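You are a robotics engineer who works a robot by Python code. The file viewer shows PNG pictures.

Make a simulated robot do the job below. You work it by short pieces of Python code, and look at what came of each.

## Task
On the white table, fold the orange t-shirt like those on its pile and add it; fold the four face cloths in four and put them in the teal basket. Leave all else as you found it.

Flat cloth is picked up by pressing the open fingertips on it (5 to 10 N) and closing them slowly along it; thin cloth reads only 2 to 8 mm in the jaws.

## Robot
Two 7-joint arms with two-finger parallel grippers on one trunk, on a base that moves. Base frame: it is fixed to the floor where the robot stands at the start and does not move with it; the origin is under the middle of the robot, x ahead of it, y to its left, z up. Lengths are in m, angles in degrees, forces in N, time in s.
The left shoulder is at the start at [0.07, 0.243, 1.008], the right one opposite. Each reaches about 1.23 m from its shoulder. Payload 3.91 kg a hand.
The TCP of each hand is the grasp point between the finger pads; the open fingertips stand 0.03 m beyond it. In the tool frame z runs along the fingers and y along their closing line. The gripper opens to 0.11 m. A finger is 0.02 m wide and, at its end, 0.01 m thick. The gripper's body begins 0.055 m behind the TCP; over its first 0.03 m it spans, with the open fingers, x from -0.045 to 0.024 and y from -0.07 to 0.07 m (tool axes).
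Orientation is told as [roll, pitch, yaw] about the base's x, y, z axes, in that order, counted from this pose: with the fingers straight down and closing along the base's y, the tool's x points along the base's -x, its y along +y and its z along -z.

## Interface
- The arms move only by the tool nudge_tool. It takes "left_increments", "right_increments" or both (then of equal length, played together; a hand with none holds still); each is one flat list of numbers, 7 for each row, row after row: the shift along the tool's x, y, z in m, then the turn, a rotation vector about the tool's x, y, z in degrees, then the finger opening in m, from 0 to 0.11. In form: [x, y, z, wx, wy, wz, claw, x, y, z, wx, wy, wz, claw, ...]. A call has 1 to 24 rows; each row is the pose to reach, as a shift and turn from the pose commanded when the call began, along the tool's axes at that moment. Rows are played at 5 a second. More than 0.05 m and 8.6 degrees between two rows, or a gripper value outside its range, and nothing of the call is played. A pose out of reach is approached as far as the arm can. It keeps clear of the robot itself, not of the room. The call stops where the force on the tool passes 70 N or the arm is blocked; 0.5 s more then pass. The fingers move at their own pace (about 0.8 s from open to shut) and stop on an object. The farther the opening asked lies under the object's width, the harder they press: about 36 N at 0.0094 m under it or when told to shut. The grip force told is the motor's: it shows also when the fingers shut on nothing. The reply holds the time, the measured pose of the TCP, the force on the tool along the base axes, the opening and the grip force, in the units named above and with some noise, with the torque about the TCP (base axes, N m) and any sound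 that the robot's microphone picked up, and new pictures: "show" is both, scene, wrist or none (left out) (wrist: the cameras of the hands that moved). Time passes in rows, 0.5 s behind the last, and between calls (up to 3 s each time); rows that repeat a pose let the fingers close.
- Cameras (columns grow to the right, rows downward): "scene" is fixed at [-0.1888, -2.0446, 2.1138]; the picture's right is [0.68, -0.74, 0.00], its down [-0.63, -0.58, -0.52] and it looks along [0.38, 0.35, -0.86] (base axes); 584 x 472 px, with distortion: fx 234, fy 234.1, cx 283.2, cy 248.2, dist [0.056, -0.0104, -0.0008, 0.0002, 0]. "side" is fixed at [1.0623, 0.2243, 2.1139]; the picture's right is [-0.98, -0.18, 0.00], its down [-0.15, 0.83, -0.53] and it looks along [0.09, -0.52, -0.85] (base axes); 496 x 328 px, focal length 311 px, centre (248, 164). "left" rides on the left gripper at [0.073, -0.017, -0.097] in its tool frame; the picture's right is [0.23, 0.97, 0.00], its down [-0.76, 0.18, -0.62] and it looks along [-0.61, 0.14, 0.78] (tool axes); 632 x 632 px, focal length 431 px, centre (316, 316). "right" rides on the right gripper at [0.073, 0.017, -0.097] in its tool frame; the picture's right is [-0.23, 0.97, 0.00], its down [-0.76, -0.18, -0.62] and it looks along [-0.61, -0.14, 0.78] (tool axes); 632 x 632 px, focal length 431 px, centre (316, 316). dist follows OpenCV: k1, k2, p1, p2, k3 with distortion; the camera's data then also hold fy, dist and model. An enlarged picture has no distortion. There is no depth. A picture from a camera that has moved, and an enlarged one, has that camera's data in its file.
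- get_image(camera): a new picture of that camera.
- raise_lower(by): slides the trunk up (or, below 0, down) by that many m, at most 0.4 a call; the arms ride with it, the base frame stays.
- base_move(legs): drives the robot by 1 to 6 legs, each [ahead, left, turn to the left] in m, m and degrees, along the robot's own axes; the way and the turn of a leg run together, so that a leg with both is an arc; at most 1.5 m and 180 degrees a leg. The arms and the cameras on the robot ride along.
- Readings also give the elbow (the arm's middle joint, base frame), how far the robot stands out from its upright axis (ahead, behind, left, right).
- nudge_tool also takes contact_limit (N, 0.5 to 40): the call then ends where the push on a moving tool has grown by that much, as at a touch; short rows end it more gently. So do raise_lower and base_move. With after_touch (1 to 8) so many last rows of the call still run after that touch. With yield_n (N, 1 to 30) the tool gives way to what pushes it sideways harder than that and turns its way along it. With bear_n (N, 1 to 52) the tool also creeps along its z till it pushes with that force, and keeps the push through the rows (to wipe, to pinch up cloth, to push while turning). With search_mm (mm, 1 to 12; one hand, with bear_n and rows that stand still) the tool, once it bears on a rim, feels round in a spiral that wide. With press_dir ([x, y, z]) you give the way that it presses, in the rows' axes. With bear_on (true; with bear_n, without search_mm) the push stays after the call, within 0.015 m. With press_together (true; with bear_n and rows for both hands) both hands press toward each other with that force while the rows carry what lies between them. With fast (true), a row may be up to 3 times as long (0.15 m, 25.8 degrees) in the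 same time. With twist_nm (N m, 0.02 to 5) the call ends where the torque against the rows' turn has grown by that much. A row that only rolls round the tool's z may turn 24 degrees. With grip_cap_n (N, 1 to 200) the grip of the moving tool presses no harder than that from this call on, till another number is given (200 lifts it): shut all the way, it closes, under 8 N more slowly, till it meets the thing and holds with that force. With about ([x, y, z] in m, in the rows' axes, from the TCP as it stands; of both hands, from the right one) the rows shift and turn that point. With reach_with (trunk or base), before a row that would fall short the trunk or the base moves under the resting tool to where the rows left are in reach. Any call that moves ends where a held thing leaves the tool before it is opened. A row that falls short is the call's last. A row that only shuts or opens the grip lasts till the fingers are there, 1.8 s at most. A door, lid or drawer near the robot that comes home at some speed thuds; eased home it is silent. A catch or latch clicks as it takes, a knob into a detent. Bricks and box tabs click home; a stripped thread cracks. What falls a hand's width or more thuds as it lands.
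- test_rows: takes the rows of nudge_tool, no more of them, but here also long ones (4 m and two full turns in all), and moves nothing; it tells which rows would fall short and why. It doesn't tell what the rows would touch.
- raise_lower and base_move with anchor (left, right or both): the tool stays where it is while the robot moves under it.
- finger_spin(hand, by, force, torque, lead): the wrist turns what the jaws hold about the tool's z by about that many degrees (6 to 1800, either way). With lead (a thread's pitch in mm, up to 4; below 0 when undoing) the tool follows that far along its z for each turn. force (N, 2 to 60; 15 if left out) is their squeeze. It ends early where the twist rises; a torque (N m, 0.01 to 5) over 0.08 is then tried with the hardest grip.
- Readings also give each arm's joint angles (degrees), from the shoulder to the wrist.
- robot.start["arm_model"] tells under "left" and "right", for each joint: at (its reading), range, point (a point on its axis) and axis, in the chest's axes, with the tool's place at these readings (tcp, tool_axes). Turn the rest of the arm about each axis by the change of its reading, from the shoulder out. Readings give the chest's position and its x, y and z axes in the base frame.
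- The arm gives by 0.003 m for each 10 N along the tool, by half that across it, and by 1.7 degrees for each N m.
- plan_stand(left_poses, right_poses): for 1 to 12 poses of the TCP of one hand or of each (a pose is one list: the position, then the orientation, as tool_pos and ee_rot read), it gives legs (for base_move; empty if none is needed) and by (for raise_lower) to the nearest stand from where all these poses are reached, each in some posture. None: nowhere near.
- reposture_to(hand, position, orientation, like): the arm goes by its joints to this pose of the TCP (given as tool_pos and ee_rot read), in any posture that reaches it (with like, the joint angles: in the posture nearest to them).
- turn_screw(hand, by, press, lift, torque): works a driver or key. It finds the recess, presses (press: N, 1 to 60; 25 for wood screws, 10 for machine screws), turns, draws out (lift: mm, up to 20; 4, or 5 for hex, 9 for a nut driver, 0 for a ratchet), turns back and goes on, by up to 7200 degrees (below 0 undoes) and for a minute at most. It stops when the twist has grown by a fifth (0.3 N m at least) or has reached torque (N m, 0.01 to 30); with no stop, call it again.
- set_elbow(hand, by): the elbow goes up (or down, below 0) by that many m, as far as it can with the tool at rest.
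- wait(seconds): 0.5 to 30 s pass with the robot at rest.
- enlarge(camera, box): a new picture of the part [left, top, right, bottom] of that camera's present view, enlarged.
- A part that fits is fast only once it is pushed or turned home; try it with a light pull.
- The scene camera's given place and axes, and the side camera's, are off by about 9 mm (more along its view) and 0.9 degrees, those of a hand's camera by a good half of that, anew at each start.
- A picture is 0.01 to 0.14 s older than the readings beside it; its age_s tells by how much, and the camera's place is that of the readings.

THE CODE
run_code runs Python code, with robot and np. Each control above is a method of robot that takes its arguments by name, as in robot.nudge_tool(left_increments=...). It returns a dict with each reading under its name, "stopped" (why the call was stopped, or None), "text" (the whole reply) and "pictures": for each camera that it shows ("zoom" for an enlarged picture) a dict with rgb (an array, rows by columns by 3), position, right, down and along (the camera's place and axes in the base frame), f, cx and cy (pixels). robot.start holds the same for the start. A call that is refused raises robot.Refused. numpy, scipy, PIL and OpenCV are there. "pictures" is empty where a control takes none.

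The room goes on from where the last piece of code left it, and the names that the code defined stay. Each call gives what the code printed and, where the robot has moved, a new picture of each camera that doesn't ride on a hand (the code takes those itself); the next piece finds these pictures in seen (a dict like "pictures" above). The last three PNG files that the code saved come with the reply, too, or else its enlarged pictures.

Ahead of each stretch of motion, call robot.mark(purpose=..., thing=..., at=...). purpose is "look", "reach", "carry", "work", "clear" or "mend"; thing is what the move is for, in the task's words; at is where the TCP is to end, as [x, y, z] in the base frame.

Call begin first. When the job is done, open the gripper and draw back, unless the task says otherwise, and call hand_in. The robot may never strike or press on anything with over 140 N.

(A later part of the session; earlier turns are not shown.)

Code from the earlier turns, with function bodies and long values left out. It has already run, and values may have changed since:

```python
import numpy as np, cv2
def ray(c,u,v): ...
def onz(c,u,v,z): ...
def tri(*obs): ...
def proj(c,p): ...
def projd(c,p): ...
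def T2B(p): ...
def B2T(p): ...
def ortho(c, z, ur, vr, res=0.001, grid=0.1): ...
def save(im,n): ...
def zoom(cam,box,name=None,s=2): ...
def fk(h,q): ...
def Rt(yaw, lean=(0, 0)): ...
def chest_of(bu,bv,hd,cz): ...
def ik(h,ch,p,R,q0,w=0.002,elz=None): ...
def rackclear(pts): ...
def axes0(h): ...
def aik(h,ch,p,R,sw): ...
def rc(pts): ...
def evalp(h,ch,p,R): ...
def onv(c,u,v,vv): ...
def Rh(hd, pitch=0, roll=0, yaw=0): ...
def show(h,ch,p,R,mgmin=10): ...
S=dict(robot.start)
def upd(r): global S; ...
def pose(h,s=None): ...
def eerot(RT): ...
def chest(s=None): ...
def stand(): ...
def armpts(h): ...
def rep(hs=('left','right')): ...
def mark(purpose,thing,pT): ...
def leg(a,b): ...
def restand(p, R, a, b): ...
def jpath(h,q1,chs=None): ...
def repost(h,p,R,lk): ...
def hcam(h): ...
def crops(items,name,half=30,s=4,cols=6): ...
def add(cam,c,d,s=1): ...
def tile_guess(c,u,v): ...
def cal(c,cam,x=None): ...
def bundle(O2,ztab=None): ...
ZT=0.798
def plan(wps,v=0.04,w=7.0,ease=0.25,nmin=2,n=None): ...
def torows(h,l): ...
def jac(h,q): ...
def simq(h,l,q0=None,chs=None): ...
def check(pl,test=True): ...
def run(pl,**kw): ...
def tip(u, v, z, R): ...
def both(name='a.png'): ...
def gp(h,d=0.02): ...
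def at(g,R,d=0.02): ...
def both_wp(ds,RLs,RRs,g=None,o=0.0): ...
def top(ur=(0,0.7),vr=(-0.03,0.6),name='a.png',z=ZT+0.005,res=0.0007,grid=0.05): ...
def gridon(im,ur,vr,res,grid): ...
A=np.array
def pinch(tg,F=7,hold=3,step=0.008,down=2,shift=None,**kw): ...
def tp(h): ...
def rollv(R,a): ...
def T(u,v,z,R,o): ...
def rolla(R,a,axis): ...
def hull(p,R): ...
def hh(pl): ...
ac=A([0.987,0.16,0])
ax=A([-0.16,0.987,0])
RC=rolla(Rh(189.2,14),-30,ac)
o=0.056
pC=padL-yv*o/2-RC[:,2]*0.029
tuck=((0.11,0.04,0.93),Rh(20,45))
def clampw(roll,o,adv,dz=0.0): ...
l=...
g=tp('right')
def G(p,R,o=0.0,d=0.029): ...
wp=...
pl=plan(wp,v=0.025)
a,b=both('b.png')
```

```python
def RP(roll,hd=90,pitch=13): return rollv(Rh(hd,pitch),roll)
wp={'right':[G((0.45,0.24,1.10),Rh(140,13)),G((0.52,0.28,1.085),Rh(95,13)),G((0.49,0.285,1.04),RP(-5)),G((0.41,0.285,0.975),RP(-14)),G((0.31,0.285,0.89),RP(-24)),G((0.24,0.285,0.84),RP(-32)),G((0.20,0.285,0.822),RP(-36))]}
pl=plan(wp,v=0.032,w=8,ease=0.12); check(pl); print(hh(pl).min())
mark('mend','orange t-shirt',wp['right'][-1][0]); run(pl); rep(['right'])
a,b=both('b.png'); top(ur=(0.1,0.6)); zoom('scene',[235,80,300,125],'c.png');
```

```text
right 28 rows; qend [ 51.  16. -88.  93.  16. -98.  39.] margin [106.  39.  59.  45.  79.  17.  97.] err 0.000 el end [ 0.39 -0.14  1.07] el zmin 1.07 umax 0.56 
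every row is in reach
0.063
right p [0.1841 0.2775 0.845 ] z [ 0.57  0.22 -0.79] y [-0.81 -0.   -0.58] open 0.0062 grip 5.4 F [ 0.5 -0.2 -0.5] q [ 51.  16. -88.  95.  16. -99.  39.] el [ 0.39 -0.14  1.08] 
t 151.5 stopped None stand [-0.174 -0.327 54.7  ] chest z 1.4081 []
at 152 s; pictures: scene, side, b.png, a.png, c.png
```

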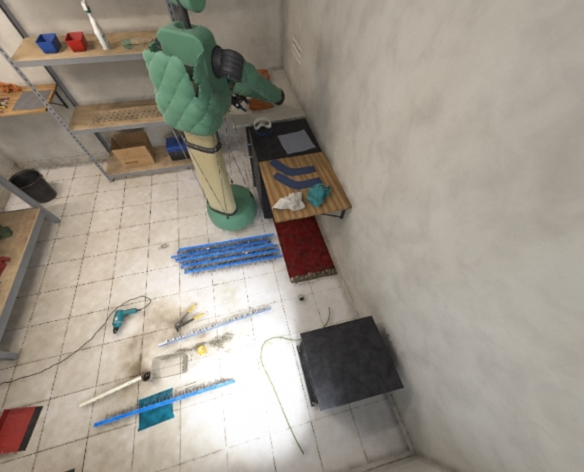

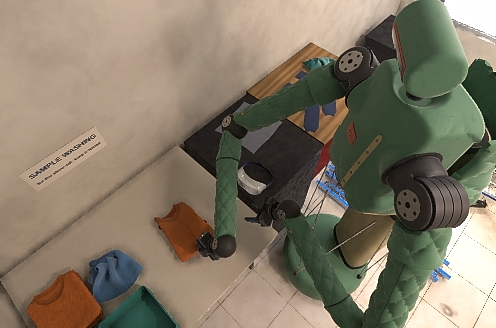

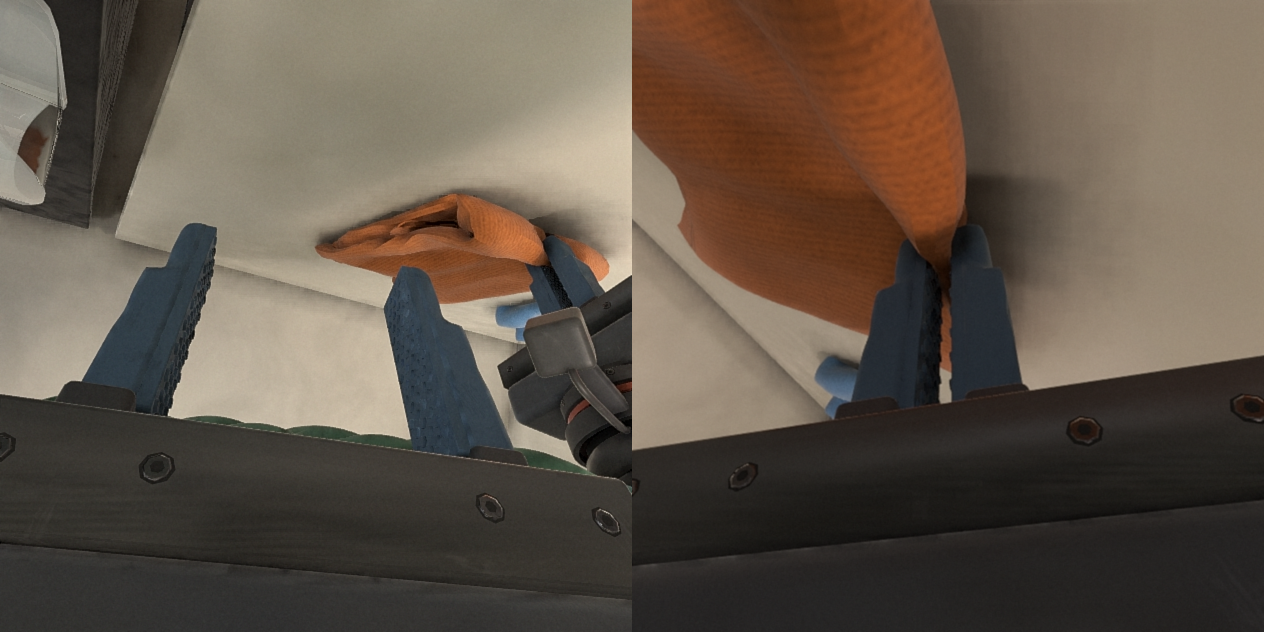

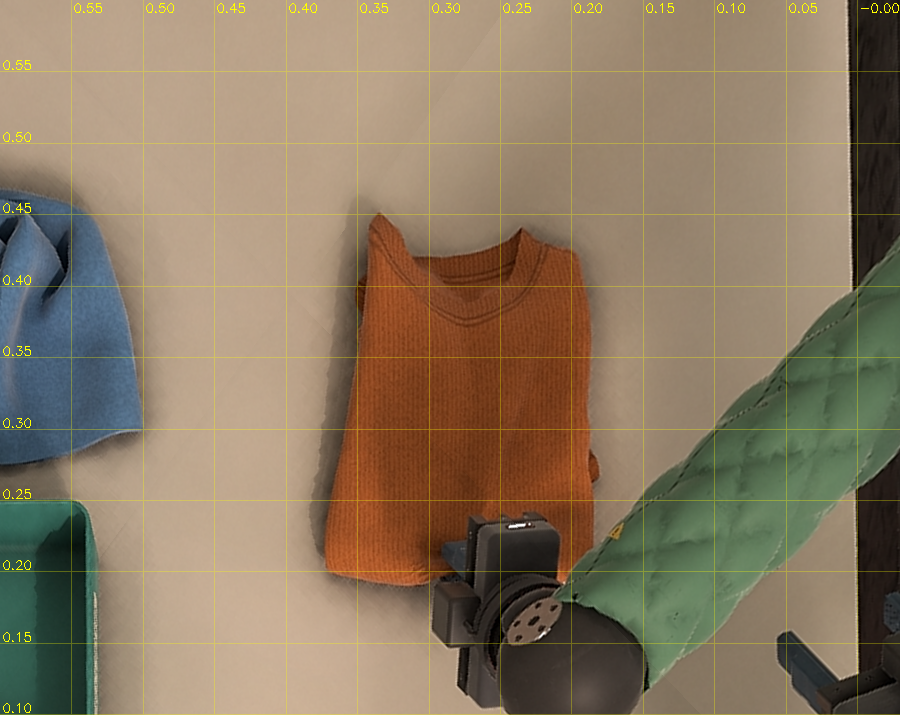

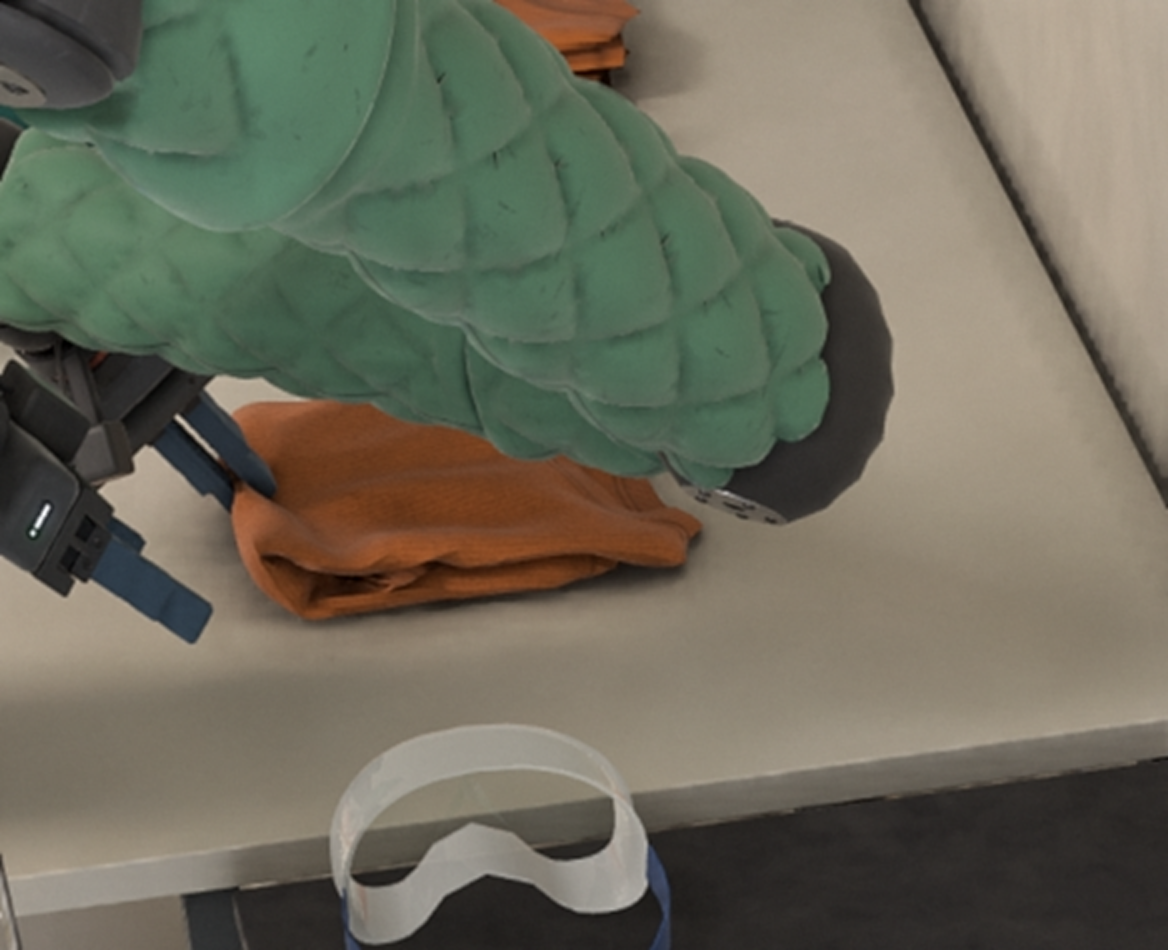

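```python
zl=cal(robot.enlarge(camera='left',box=[300,90,632,422])['pictures']['zoom'],'left'); save(cv2.resize(zl['rgb'][::-1,::-1][200:500],None,fx=2,fy=2,interpolation=cv2.INTER_CUBIC),'a.png')
za=cal(zoom('side',[140,195,235,270],'b.png'),'side'); zb=cal(zoom('scene',[244,94,282,118],'c.png'),'scene')
```

```text
at 152 s; pictures: a.png, b.png, c.png
```

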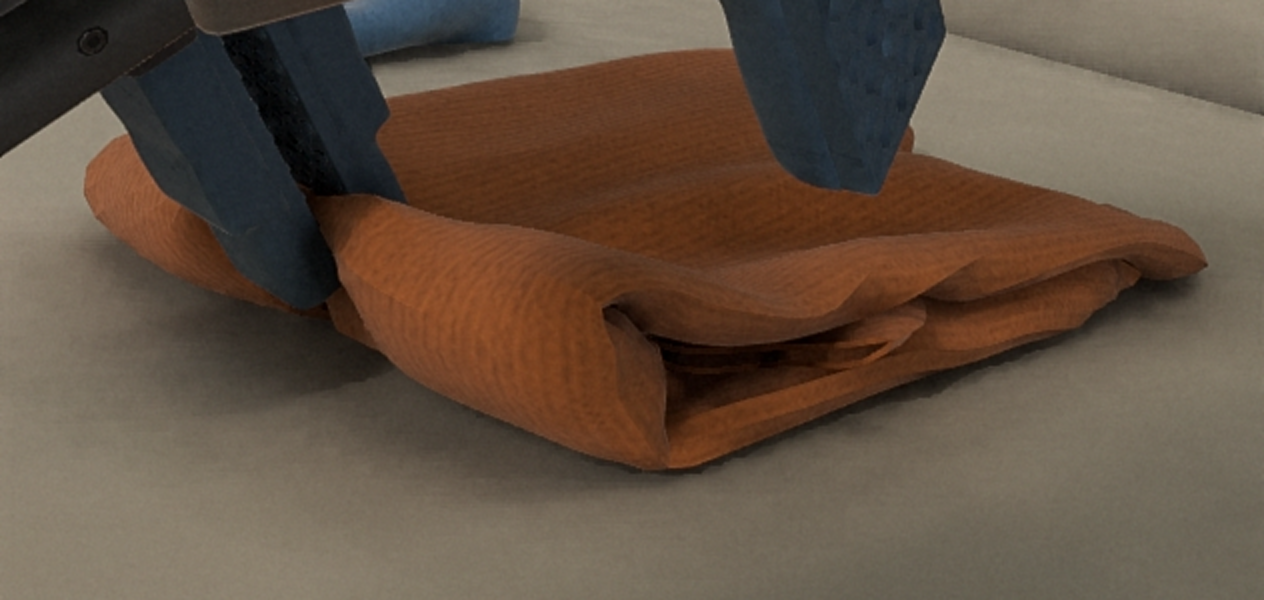

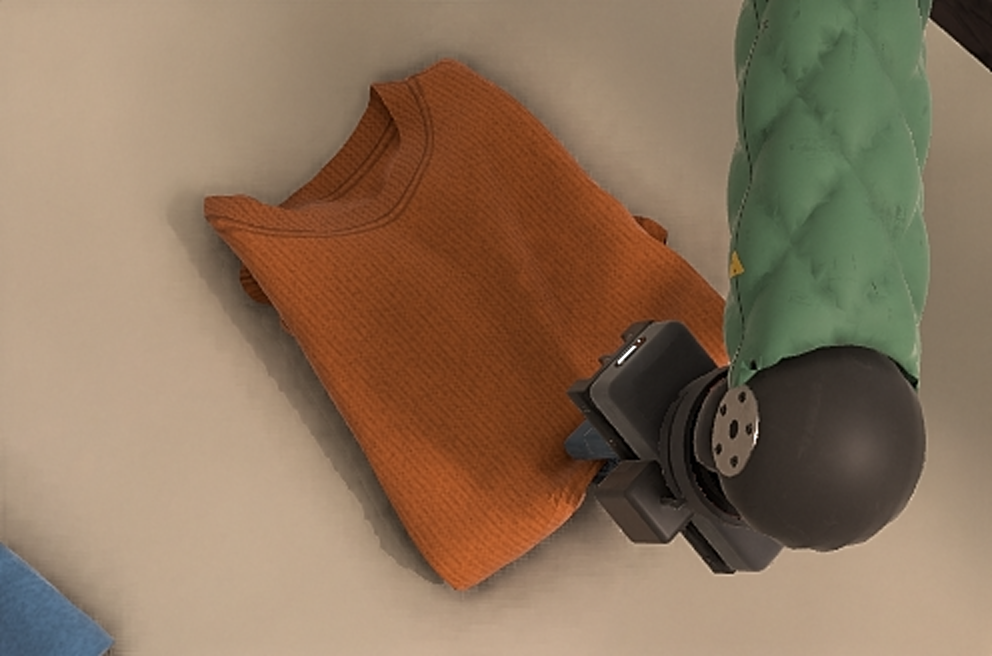

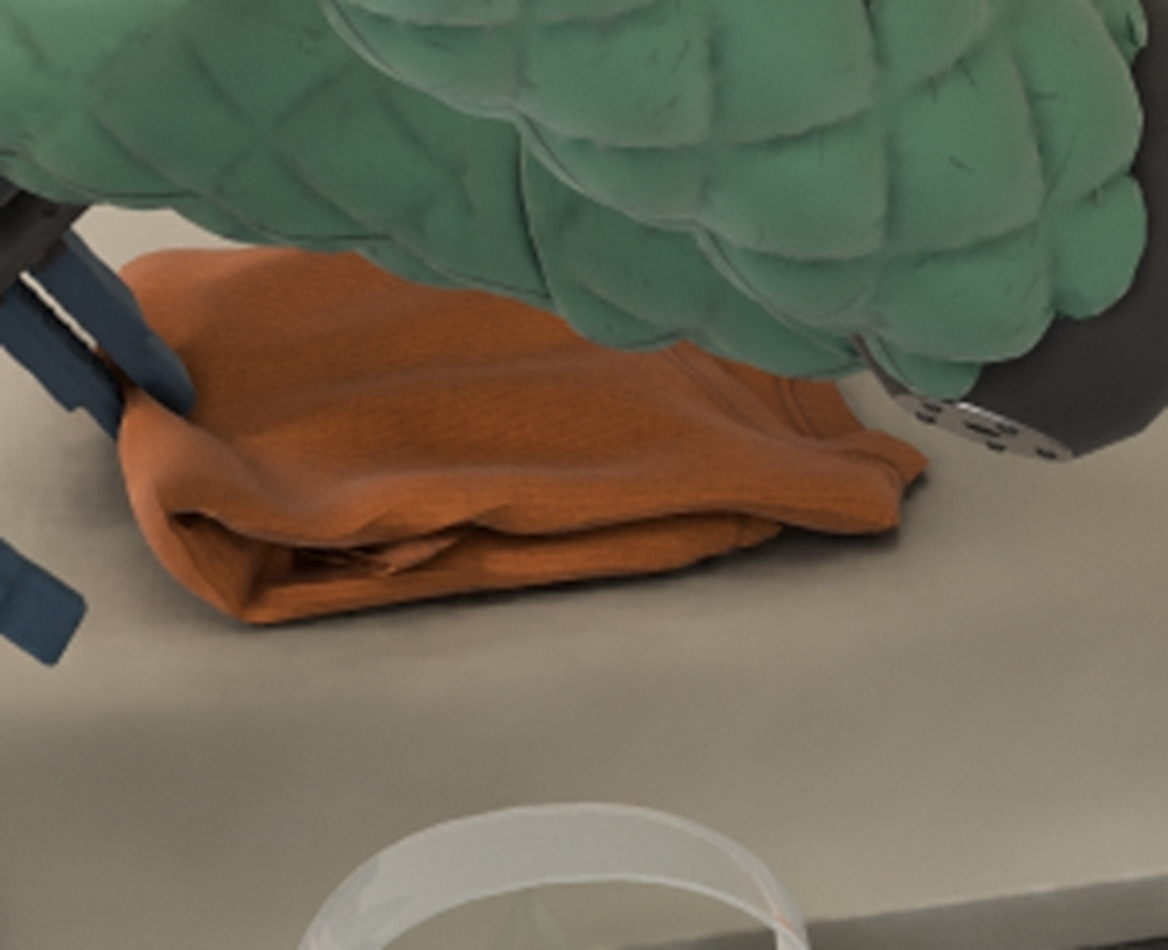

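```python
ST2=(-0.275,-0.01,65)
wp={'right':[G((0.215,0.285,0.87),RP(-30)),G((0.30,0.285,0.98),RP(-18)),G((0.42,0.29,1.09),RP(-8)),G((0.52,0.31,1.165),RP(-6,hd=82))]}
pl=plan(wp,v=0.032); check(pl)
mark('carry','orange t-shirt',(0.277,0.805,0.88)); run(pl)
upd(robot.set_elbow(hand='left',by=-0.06)); rep()
cp,cR=chest_of(*ST2,1.408)
for h in ['left','right']:
    p,R,pts=fk(h,S[h+'_joint angles']); pts=pts@cR.T+cp; print(h,'at stand 2',(cR@p+cp).round(2),pts[[1,3,5]].round(2),rc(pts[[1,3,5]][None]))
a,b=both('b.png'); zoom('side',[100,150,250,260],'a.png');
```

```text
right 20 rows; qend [ 66.  34. -58.  88.  60. -95.  15.] margin [104.  40.  60.  41. 104.  17. 134.] err 0.000 el end [ 0.54 -0.22  1.24] el zmin 1.08 umax 0.54 
every row is in reach
left p [0.1104 0.0396 0.9274] z [ 0.67  0.24 -0.7 ] y [-0.34  0.94 -0.  ] open 0.062 grip 0.0 F [ 0.1  1.1 -0.1] q [ -6.  22. -43. 134.   0. -70.  16.] el [-0.49 -0.04  0.9 ] clr 0.50
right p [0.5156 0.3037 1.1944] z [ 0.14  0.22 -0.97] y [-0.99  0.13 -0.11] open 0.0059 grip 4.7 F [-0.   0.4 -1. ] q [ 67.  35. -57.  90.  59. -96.  16.] el [ 0.54 -0.22  1.25] 
t 157.7 stopped None stand [-0.174 -0.327 54.7  ] chest z 1.4077 []
left at stand 2 [-0.06  0.4   0.93] [[-0.47  0.16  1.41]
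 [-0.64  0.21  0.9 ]
 [-0.18  0.33  1.06]] [0.1522]
right at stand 2 [0.29 0.73 1.2 ] [[-0.03 -0.05  1.41]
 [ 0.41  0.23  1.25]
 [ 0.27  0.68  1.39]] [0.5169]
at 158 s; pictures: scene, side, b.png, a.png
```

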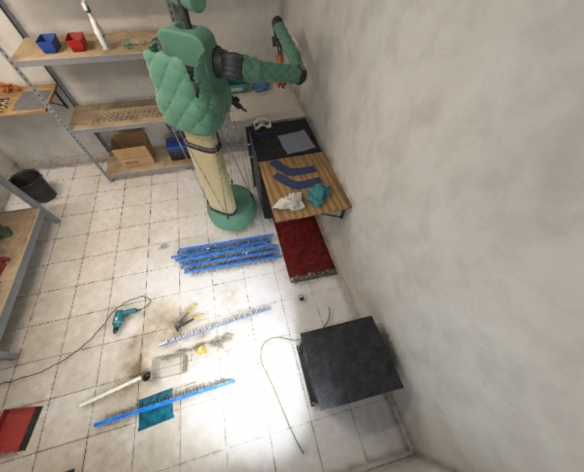

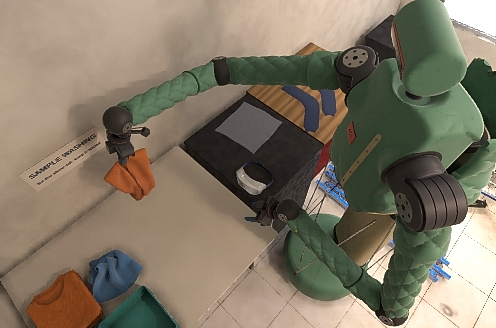

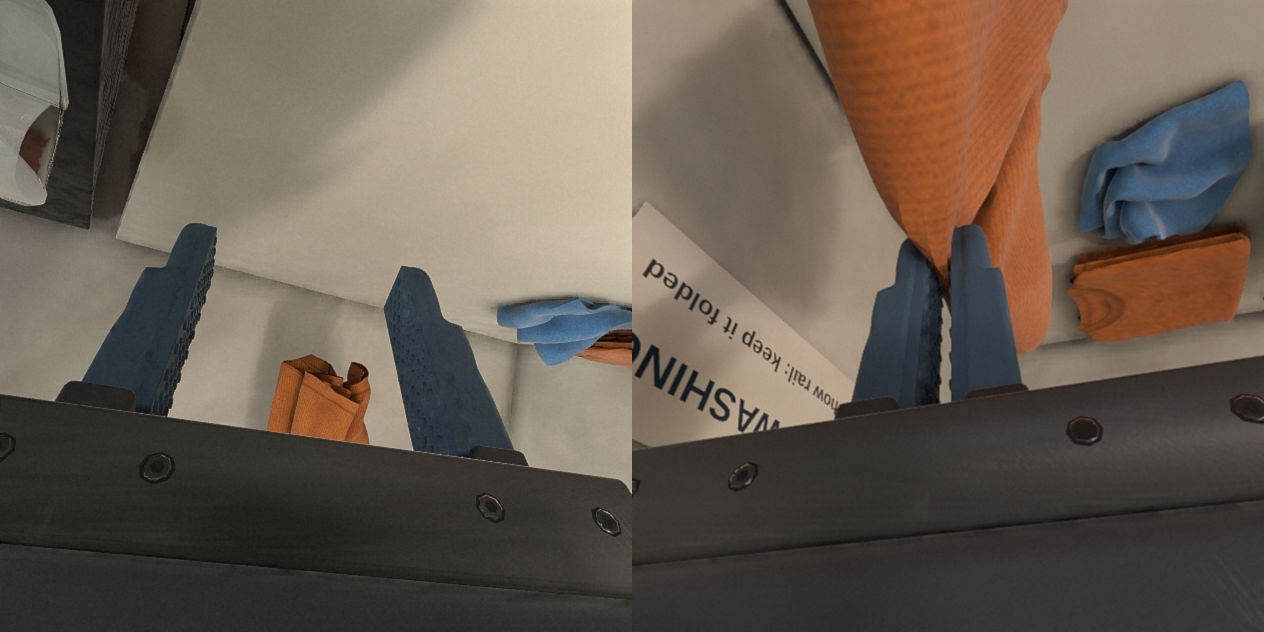

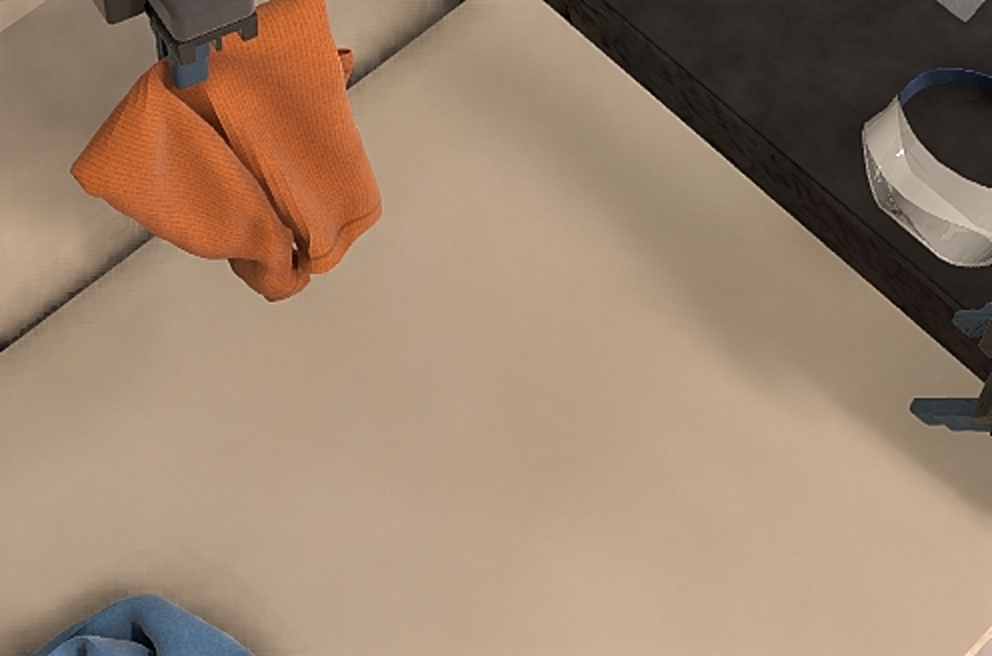

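```python
lg=leg(stand(),ST2); print(lg)
mark('carry','orange t-shirt',(0.29,0.73,1.2))
upd(robot.base_move(legs=[lg])); rep()
a,b=both('b.png'); zoom('side',[0,150,200,328],'a.png');
wp={'right':[G((0.44,0.79,1.16),RP(-8,hd=90)),G((0.555,0.803,1.125),RP(-10)),G((0.545,0.805,1.085),RP(-10)),G((0.47,0.805,1.015),RP(-16)),G((0.37,0.805,0.93),RP(-24)),G((0.31,0.805,0.88),RP(-30)),G((0.279,0.805,0.858),RP(-32))]}
pl=plan(wp,v=0.03,ease=0.12); check(pl)
```

```text
[0.2234045494187046, 0.24653782673585625, 10.300000000000004]
left p [-0.0666  0.4044  0.9273] z [ 0.61  0.36 -0.7 ] y [-0.51  0.86 -0.  ] open 0.062 grip 0.1 F [-0.3  1.  -0.3] q [ -6.  22. -43. 134.   0. -70.  16.] el [-0.64  0.21  0.9 ] clr 0.15
right p [0.2827 0.7388 1.1941] z [ 0.09  0.24 -0.97] y [-0.99 -0.05 -0.11] open 0.0059 grip 5.6 F [-0.   0.4 -0.6] q [ 67.  35. -57.  90.  59. -96.  16.] el [0.41 0.23 1.25] 
t 161.5 stopped None stand [-0.279 -0.011 65.1  ] chest z 1.4075 []
right 26 rows; qend [ 57.  21. -75.  67.  27. -80.  22.] margin [ 97.  44.  72.  48. 105.  20. 150.] err 0.000 el end [0.3  0.28 1.14] el zmin 1.14 umax 0.40 
every row is in reach
at 163 s; pictures: scene, side, b.png, a.png
```

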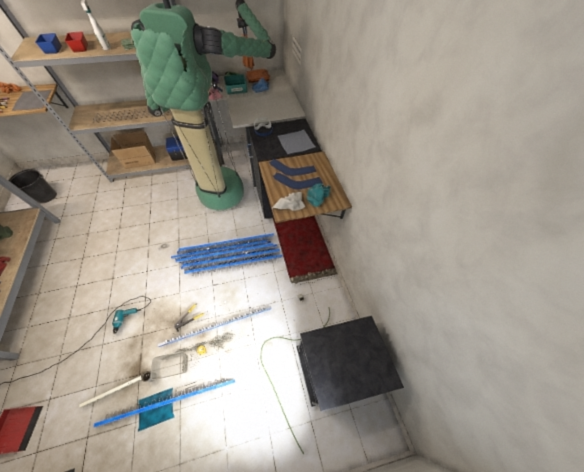

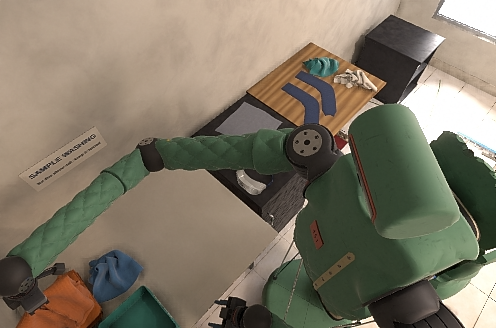

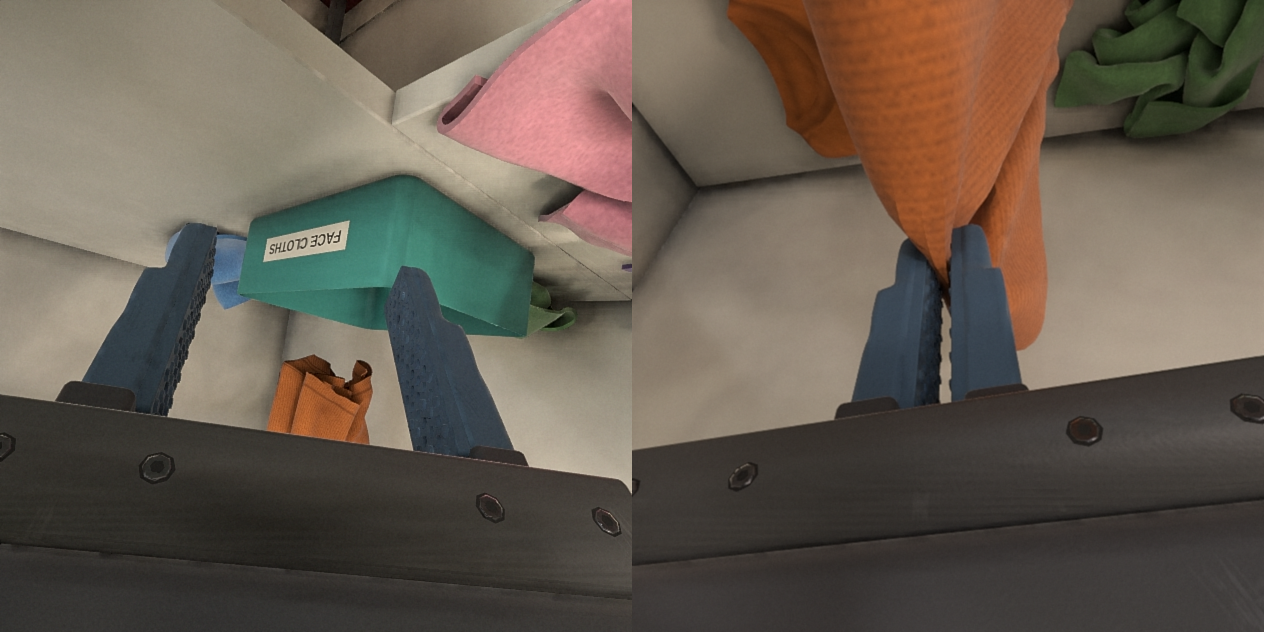

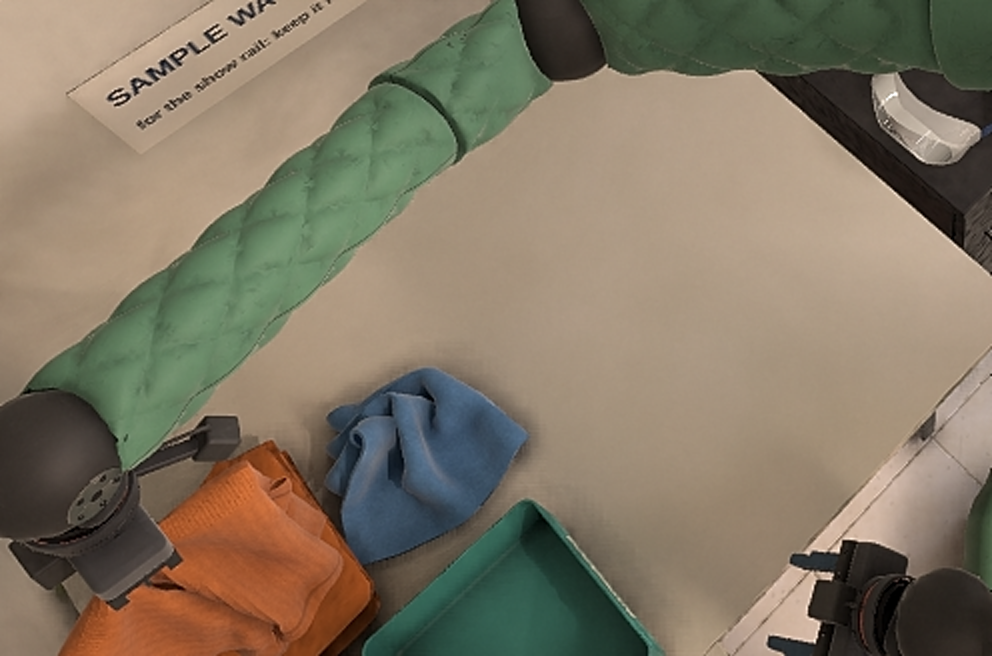

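```python
pl=plan(wp,v=0.033,ease=0.12,n=24)
mark('carry','orange t-shirt',wp['right'][-1][0]); run(pl); rep(['right'])
a,b=both('b.png'); top(ur=(0.15,0.65),vr=(0.5,0.98),z=0.85,res=0.0006); zoom('scene',[228,60,283,98],'c.png');
```

```text
right p [0.2624 0.7989 0.8826] z [ 0.52  0.22 -0.83] y [-0.85 -0.   -0.53] open 0.0062 grip 5.0 F [ 1.6 -0.5  0.2] q [ 58.  22. -75.  69.  26. -81.  23.] el [0.3  0.28 1.14] 
t 168.3 stopped None stand [-0.279 -0.011 65.1  ] chest z 1.4071 []
at 170 s; pictures: scene, side, b.png, a.png, c.png
```

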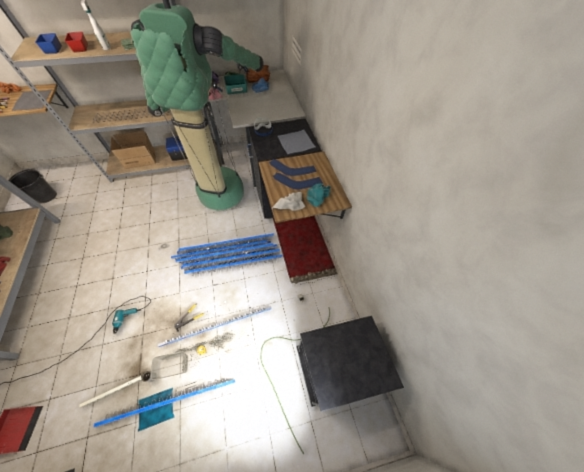

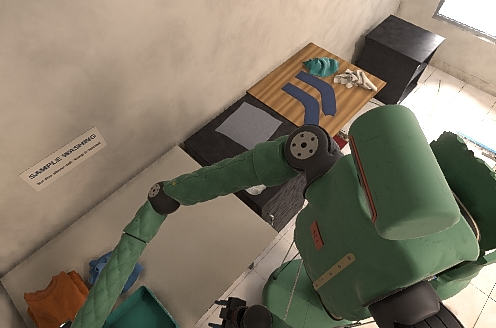

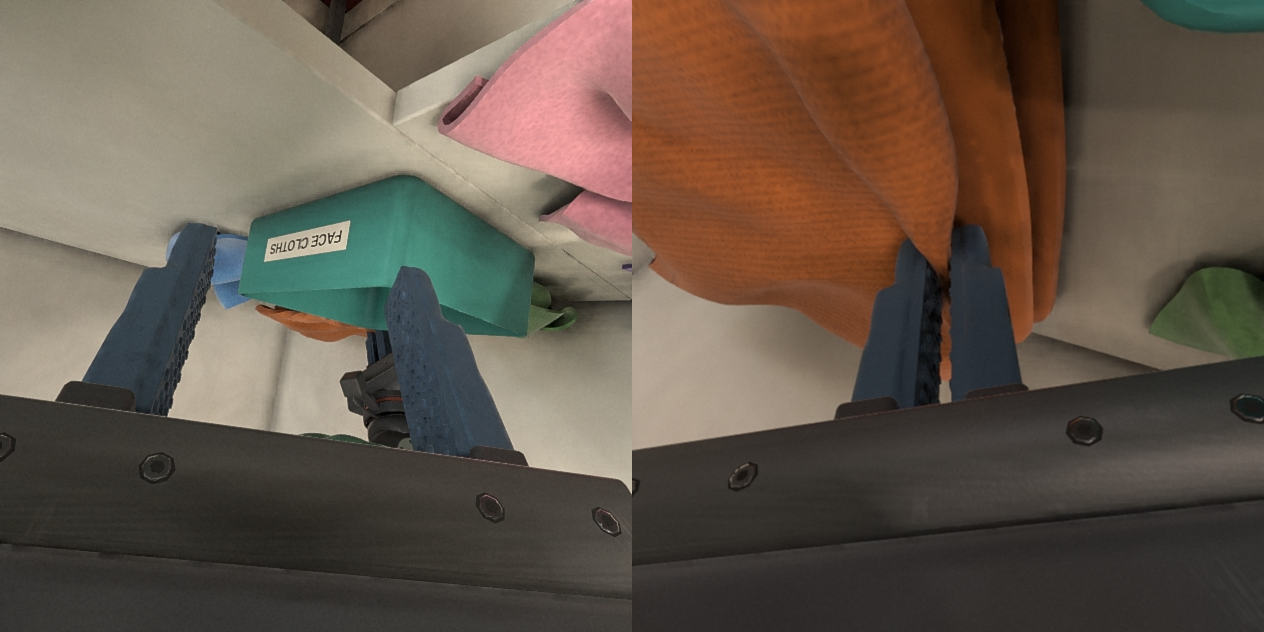

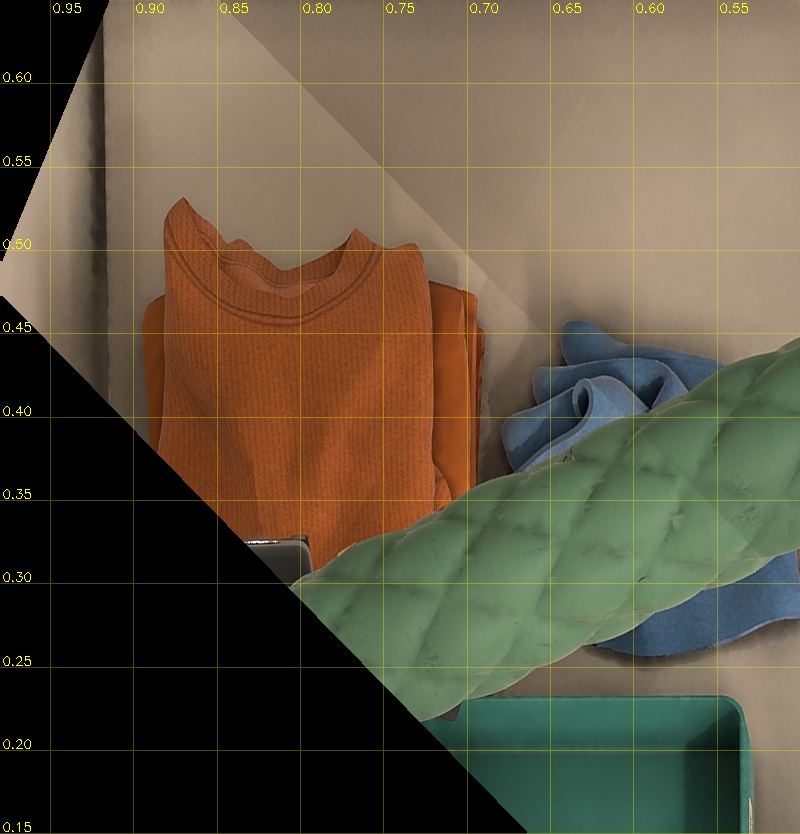

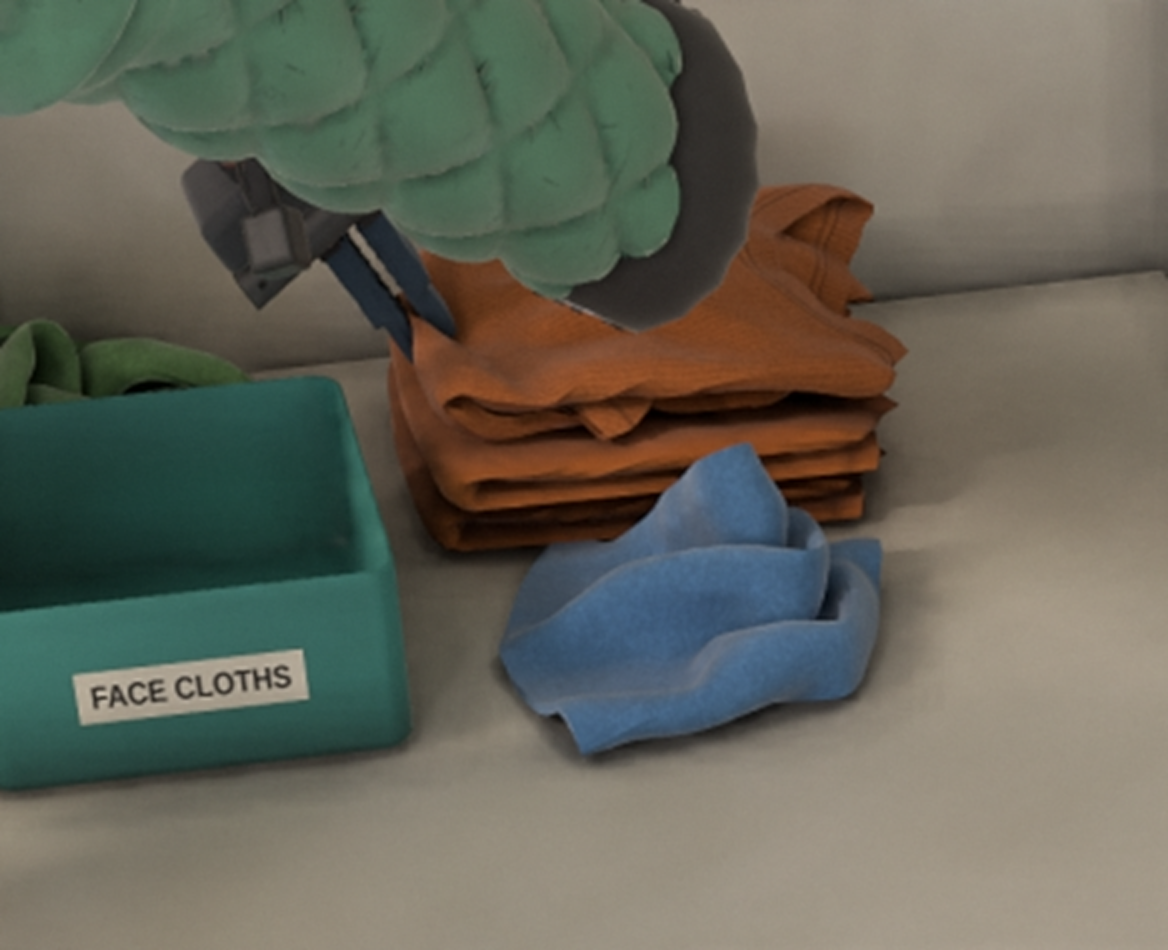

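```python
R=RP(-32); g=A([0.266,0.801,0.857])
l=[G(g+[0.007,0.002,0],R),G(g,R),G(g,R),G(g+[0.001,0,0.002],R,0.014),G(g+[0.003,0,0.005],R,0.026),G(g+[0.003,0,0.005],R,0.026)]
mark('carry','orange t-shirt',l[1][0]); run({'right':l})
p,_=pose('right')
wp={'right':[(p-R[:,2]*0.035+[-0.004,0,0.004],R,0.03),(p+[-0.01,-0.03,0.11],RP(-18),0.05),(A([0.29,0.72,1.08]),Rh(90,5),0.07)]}
pl=plan(wp,v=0.035); check(pl,False)
mark('clear','orange t-shirt',wp['right'][-1][0]); run(pl); rep(['right'])
a,b=both('b.png'); save(np.hstack([top(ur=(0.15,0.65),vr=(0.6,0.98),z=0.86,res=0.0006,name=None),ortho(b,0.86,(0.15,0.65),(0.6,0.98),0.0006,0.05)]),'a.png'); zoom('scene',[228,60,283,98],'c.png');
```

```text
right 9 rows; qend [ 60.  33. -56.  83.  61. -96.  15.] margin [110.  45.  72.  61. 103.  19. 148.] err 0.000 el end [0.38 0.22 1.19] el zmin 1.14 umax 0.38 
right p [0.2904 0.7193 1.08  ] z [ 0.    0.09 -1.  ] y [-1.  0. -0.] open 0.0704 grip 0.0 F [-0.1  0.   0.1] q [ 60.  33. -57.  84.  62. -97.  16.] el [0.39 0.21 1.19] 
t 173.4 stopped None stand [-0.279 -0.011 65.1  ] chest z 1.4078 []
at 173 s; pictures: scene, side, b.png, a.png, c.png
```

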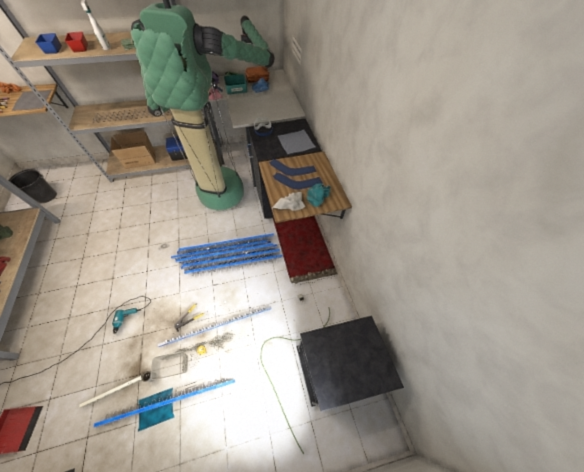

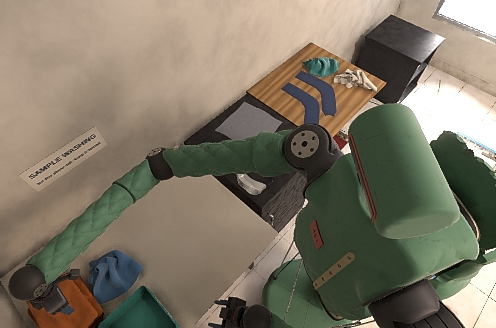

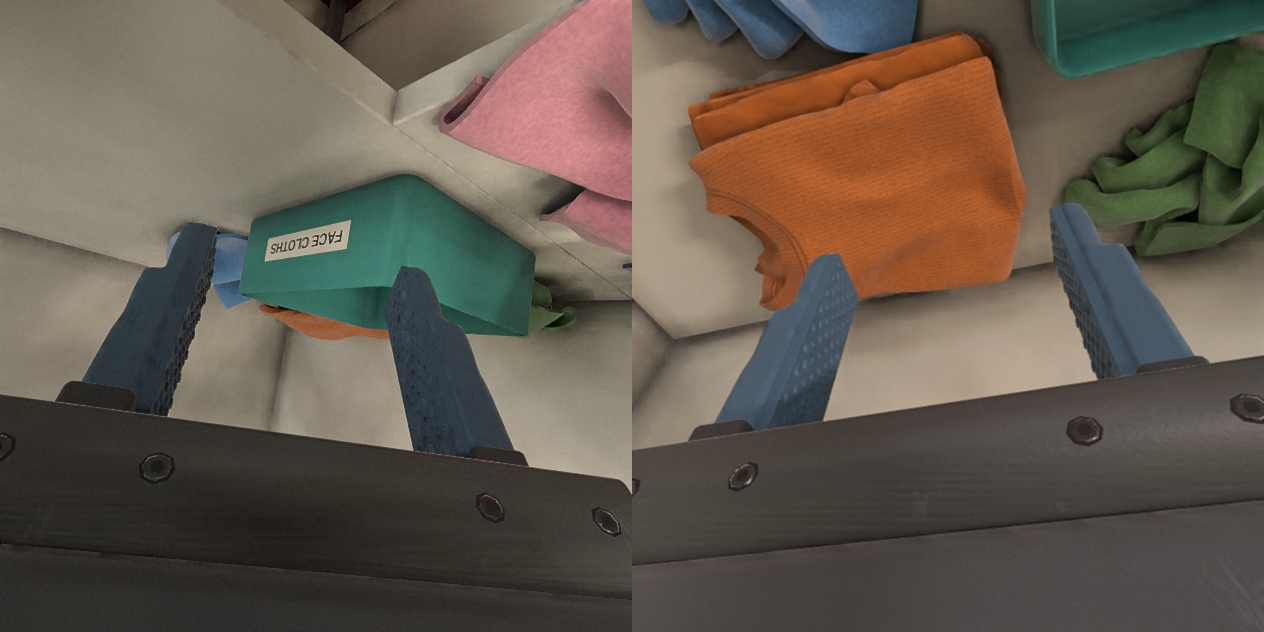

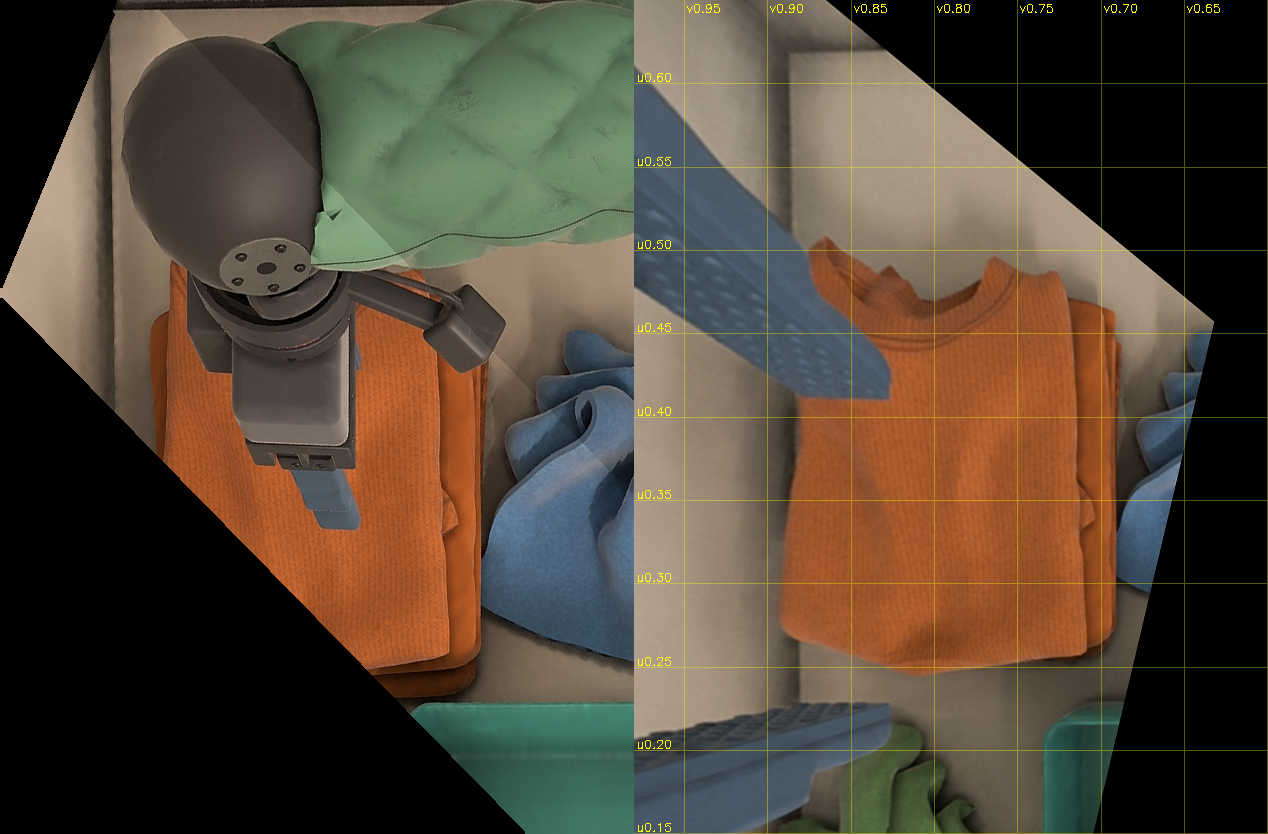

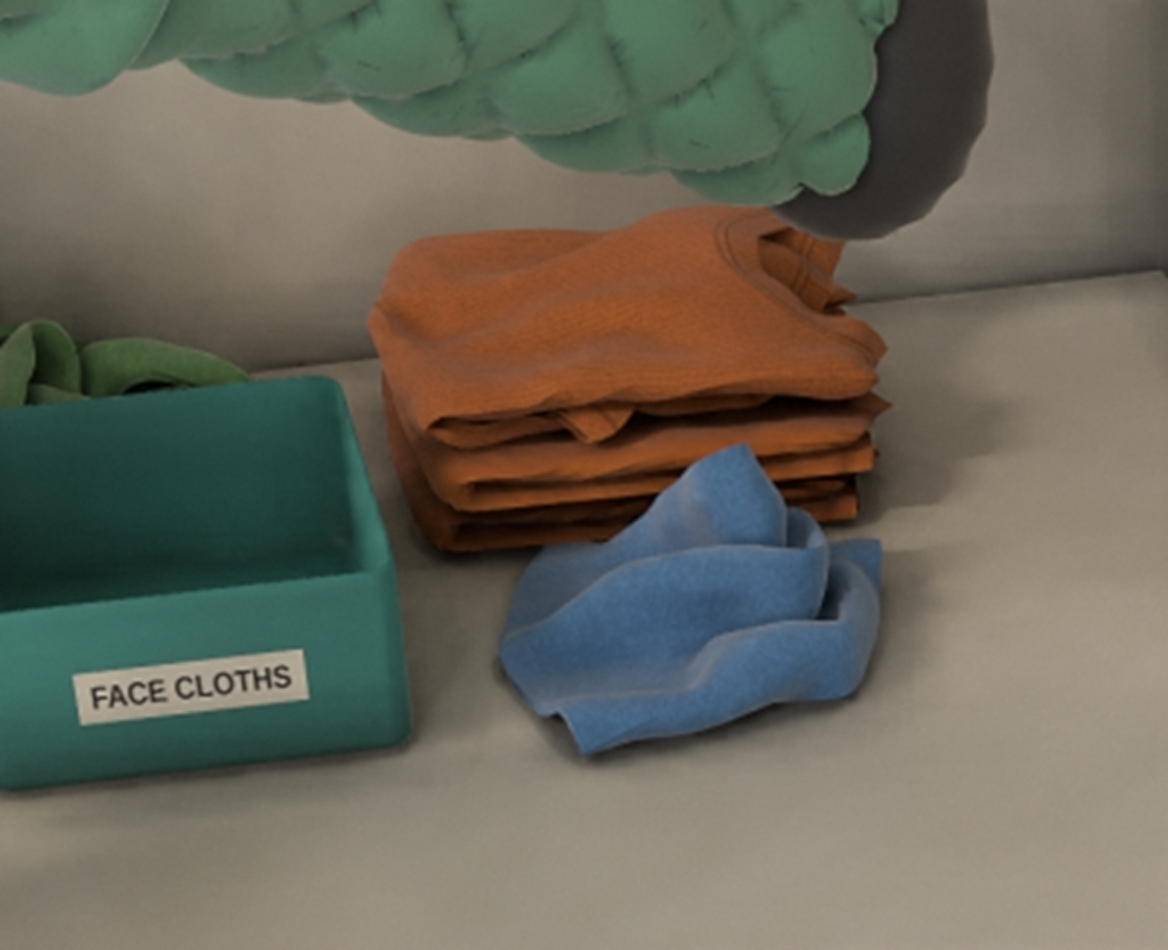

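```python
RR=Rh(90,14)
wp={'right':[T(0.37,0.80,0.97,RR,0.07),T(0.415,0.842,0.91,RR,0.07),T(0.42,0.846,0.87,RR,0.07)]}
pl=plan(wp,v=0.035); check(pl)
mark('work','orange t-shirt',wp['right'][-1][0]); run(pl)
run({'right':[T(0.42,0.846,0.86,RR,0.07)]*5},bear_n=5); rep(['right'])
wp={'right':[T(0.415,0.835,0.92,RR,0.07),T(0.29,0.78,1.0,Rh(90,8),0.06),T(0.12,0.745,1.02,Rh(90,3),0.06)]}
pl=plan(wp,v=0.04); check(pl,False)
mark('reach','green face cloth',wp['right'][-1][0]); run(pl); rep(['right'])
a,b=both('b.png'); top(ur=(0.15,0.65),vr=(0.6,0.98),z=0.86,res=0.0006); zoom('scene',[228,60,283,98],'c.png'); G1=b
```

```text
right 10 rows; qend [ 61.  18. -56.  37.  58. -68. -12.] margin [108.  41.  90.  35. 103.  20. 158.] err 0.000 el end [0.29 0.32 1.18] el zmin 1.18 umax 0.38 
every row is in reach
right p [0.4197 0.8407 0.8862] z [ 0.    0.25 -0.97] y [-1.  0.  0.] open 0.0704 grip 0.0 F [-0.2 -0.2  1.9] q [ 60.  19. -55.  39.  56. -68. -11.] el [0.29 0.31 1.17] 
t 177.6 stopped None stand [-0.279 -0.011 65.1  ] chest z 1.4077 []
right 13 rows; qend [  57.   22.  -58.   86.   56. -100.   26.] margin [109.  41.  89.  36. 107.  15. 146.] err 0.000 el end [0.31 0.28 1.15] el zmin 1.15 umax 0.35 
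right p [0.1201 0.7418 1.0484] z [ 0.    0.05 -1.  ] y [-1.   -0.01 -0.  ] open 0.0592 grip 0.1 F [ 0.1 -0.   0.3] q [  57.   22.  -58.   87.   56. -101.   27.] el [0.31 0.28 1.15] 
t 181.2 stopped None stand [-0.279 -0.011 65.1  ] chest z 1.4077 []
at 181 s; pictures: scene, side, b.png, a.png, c.png
```

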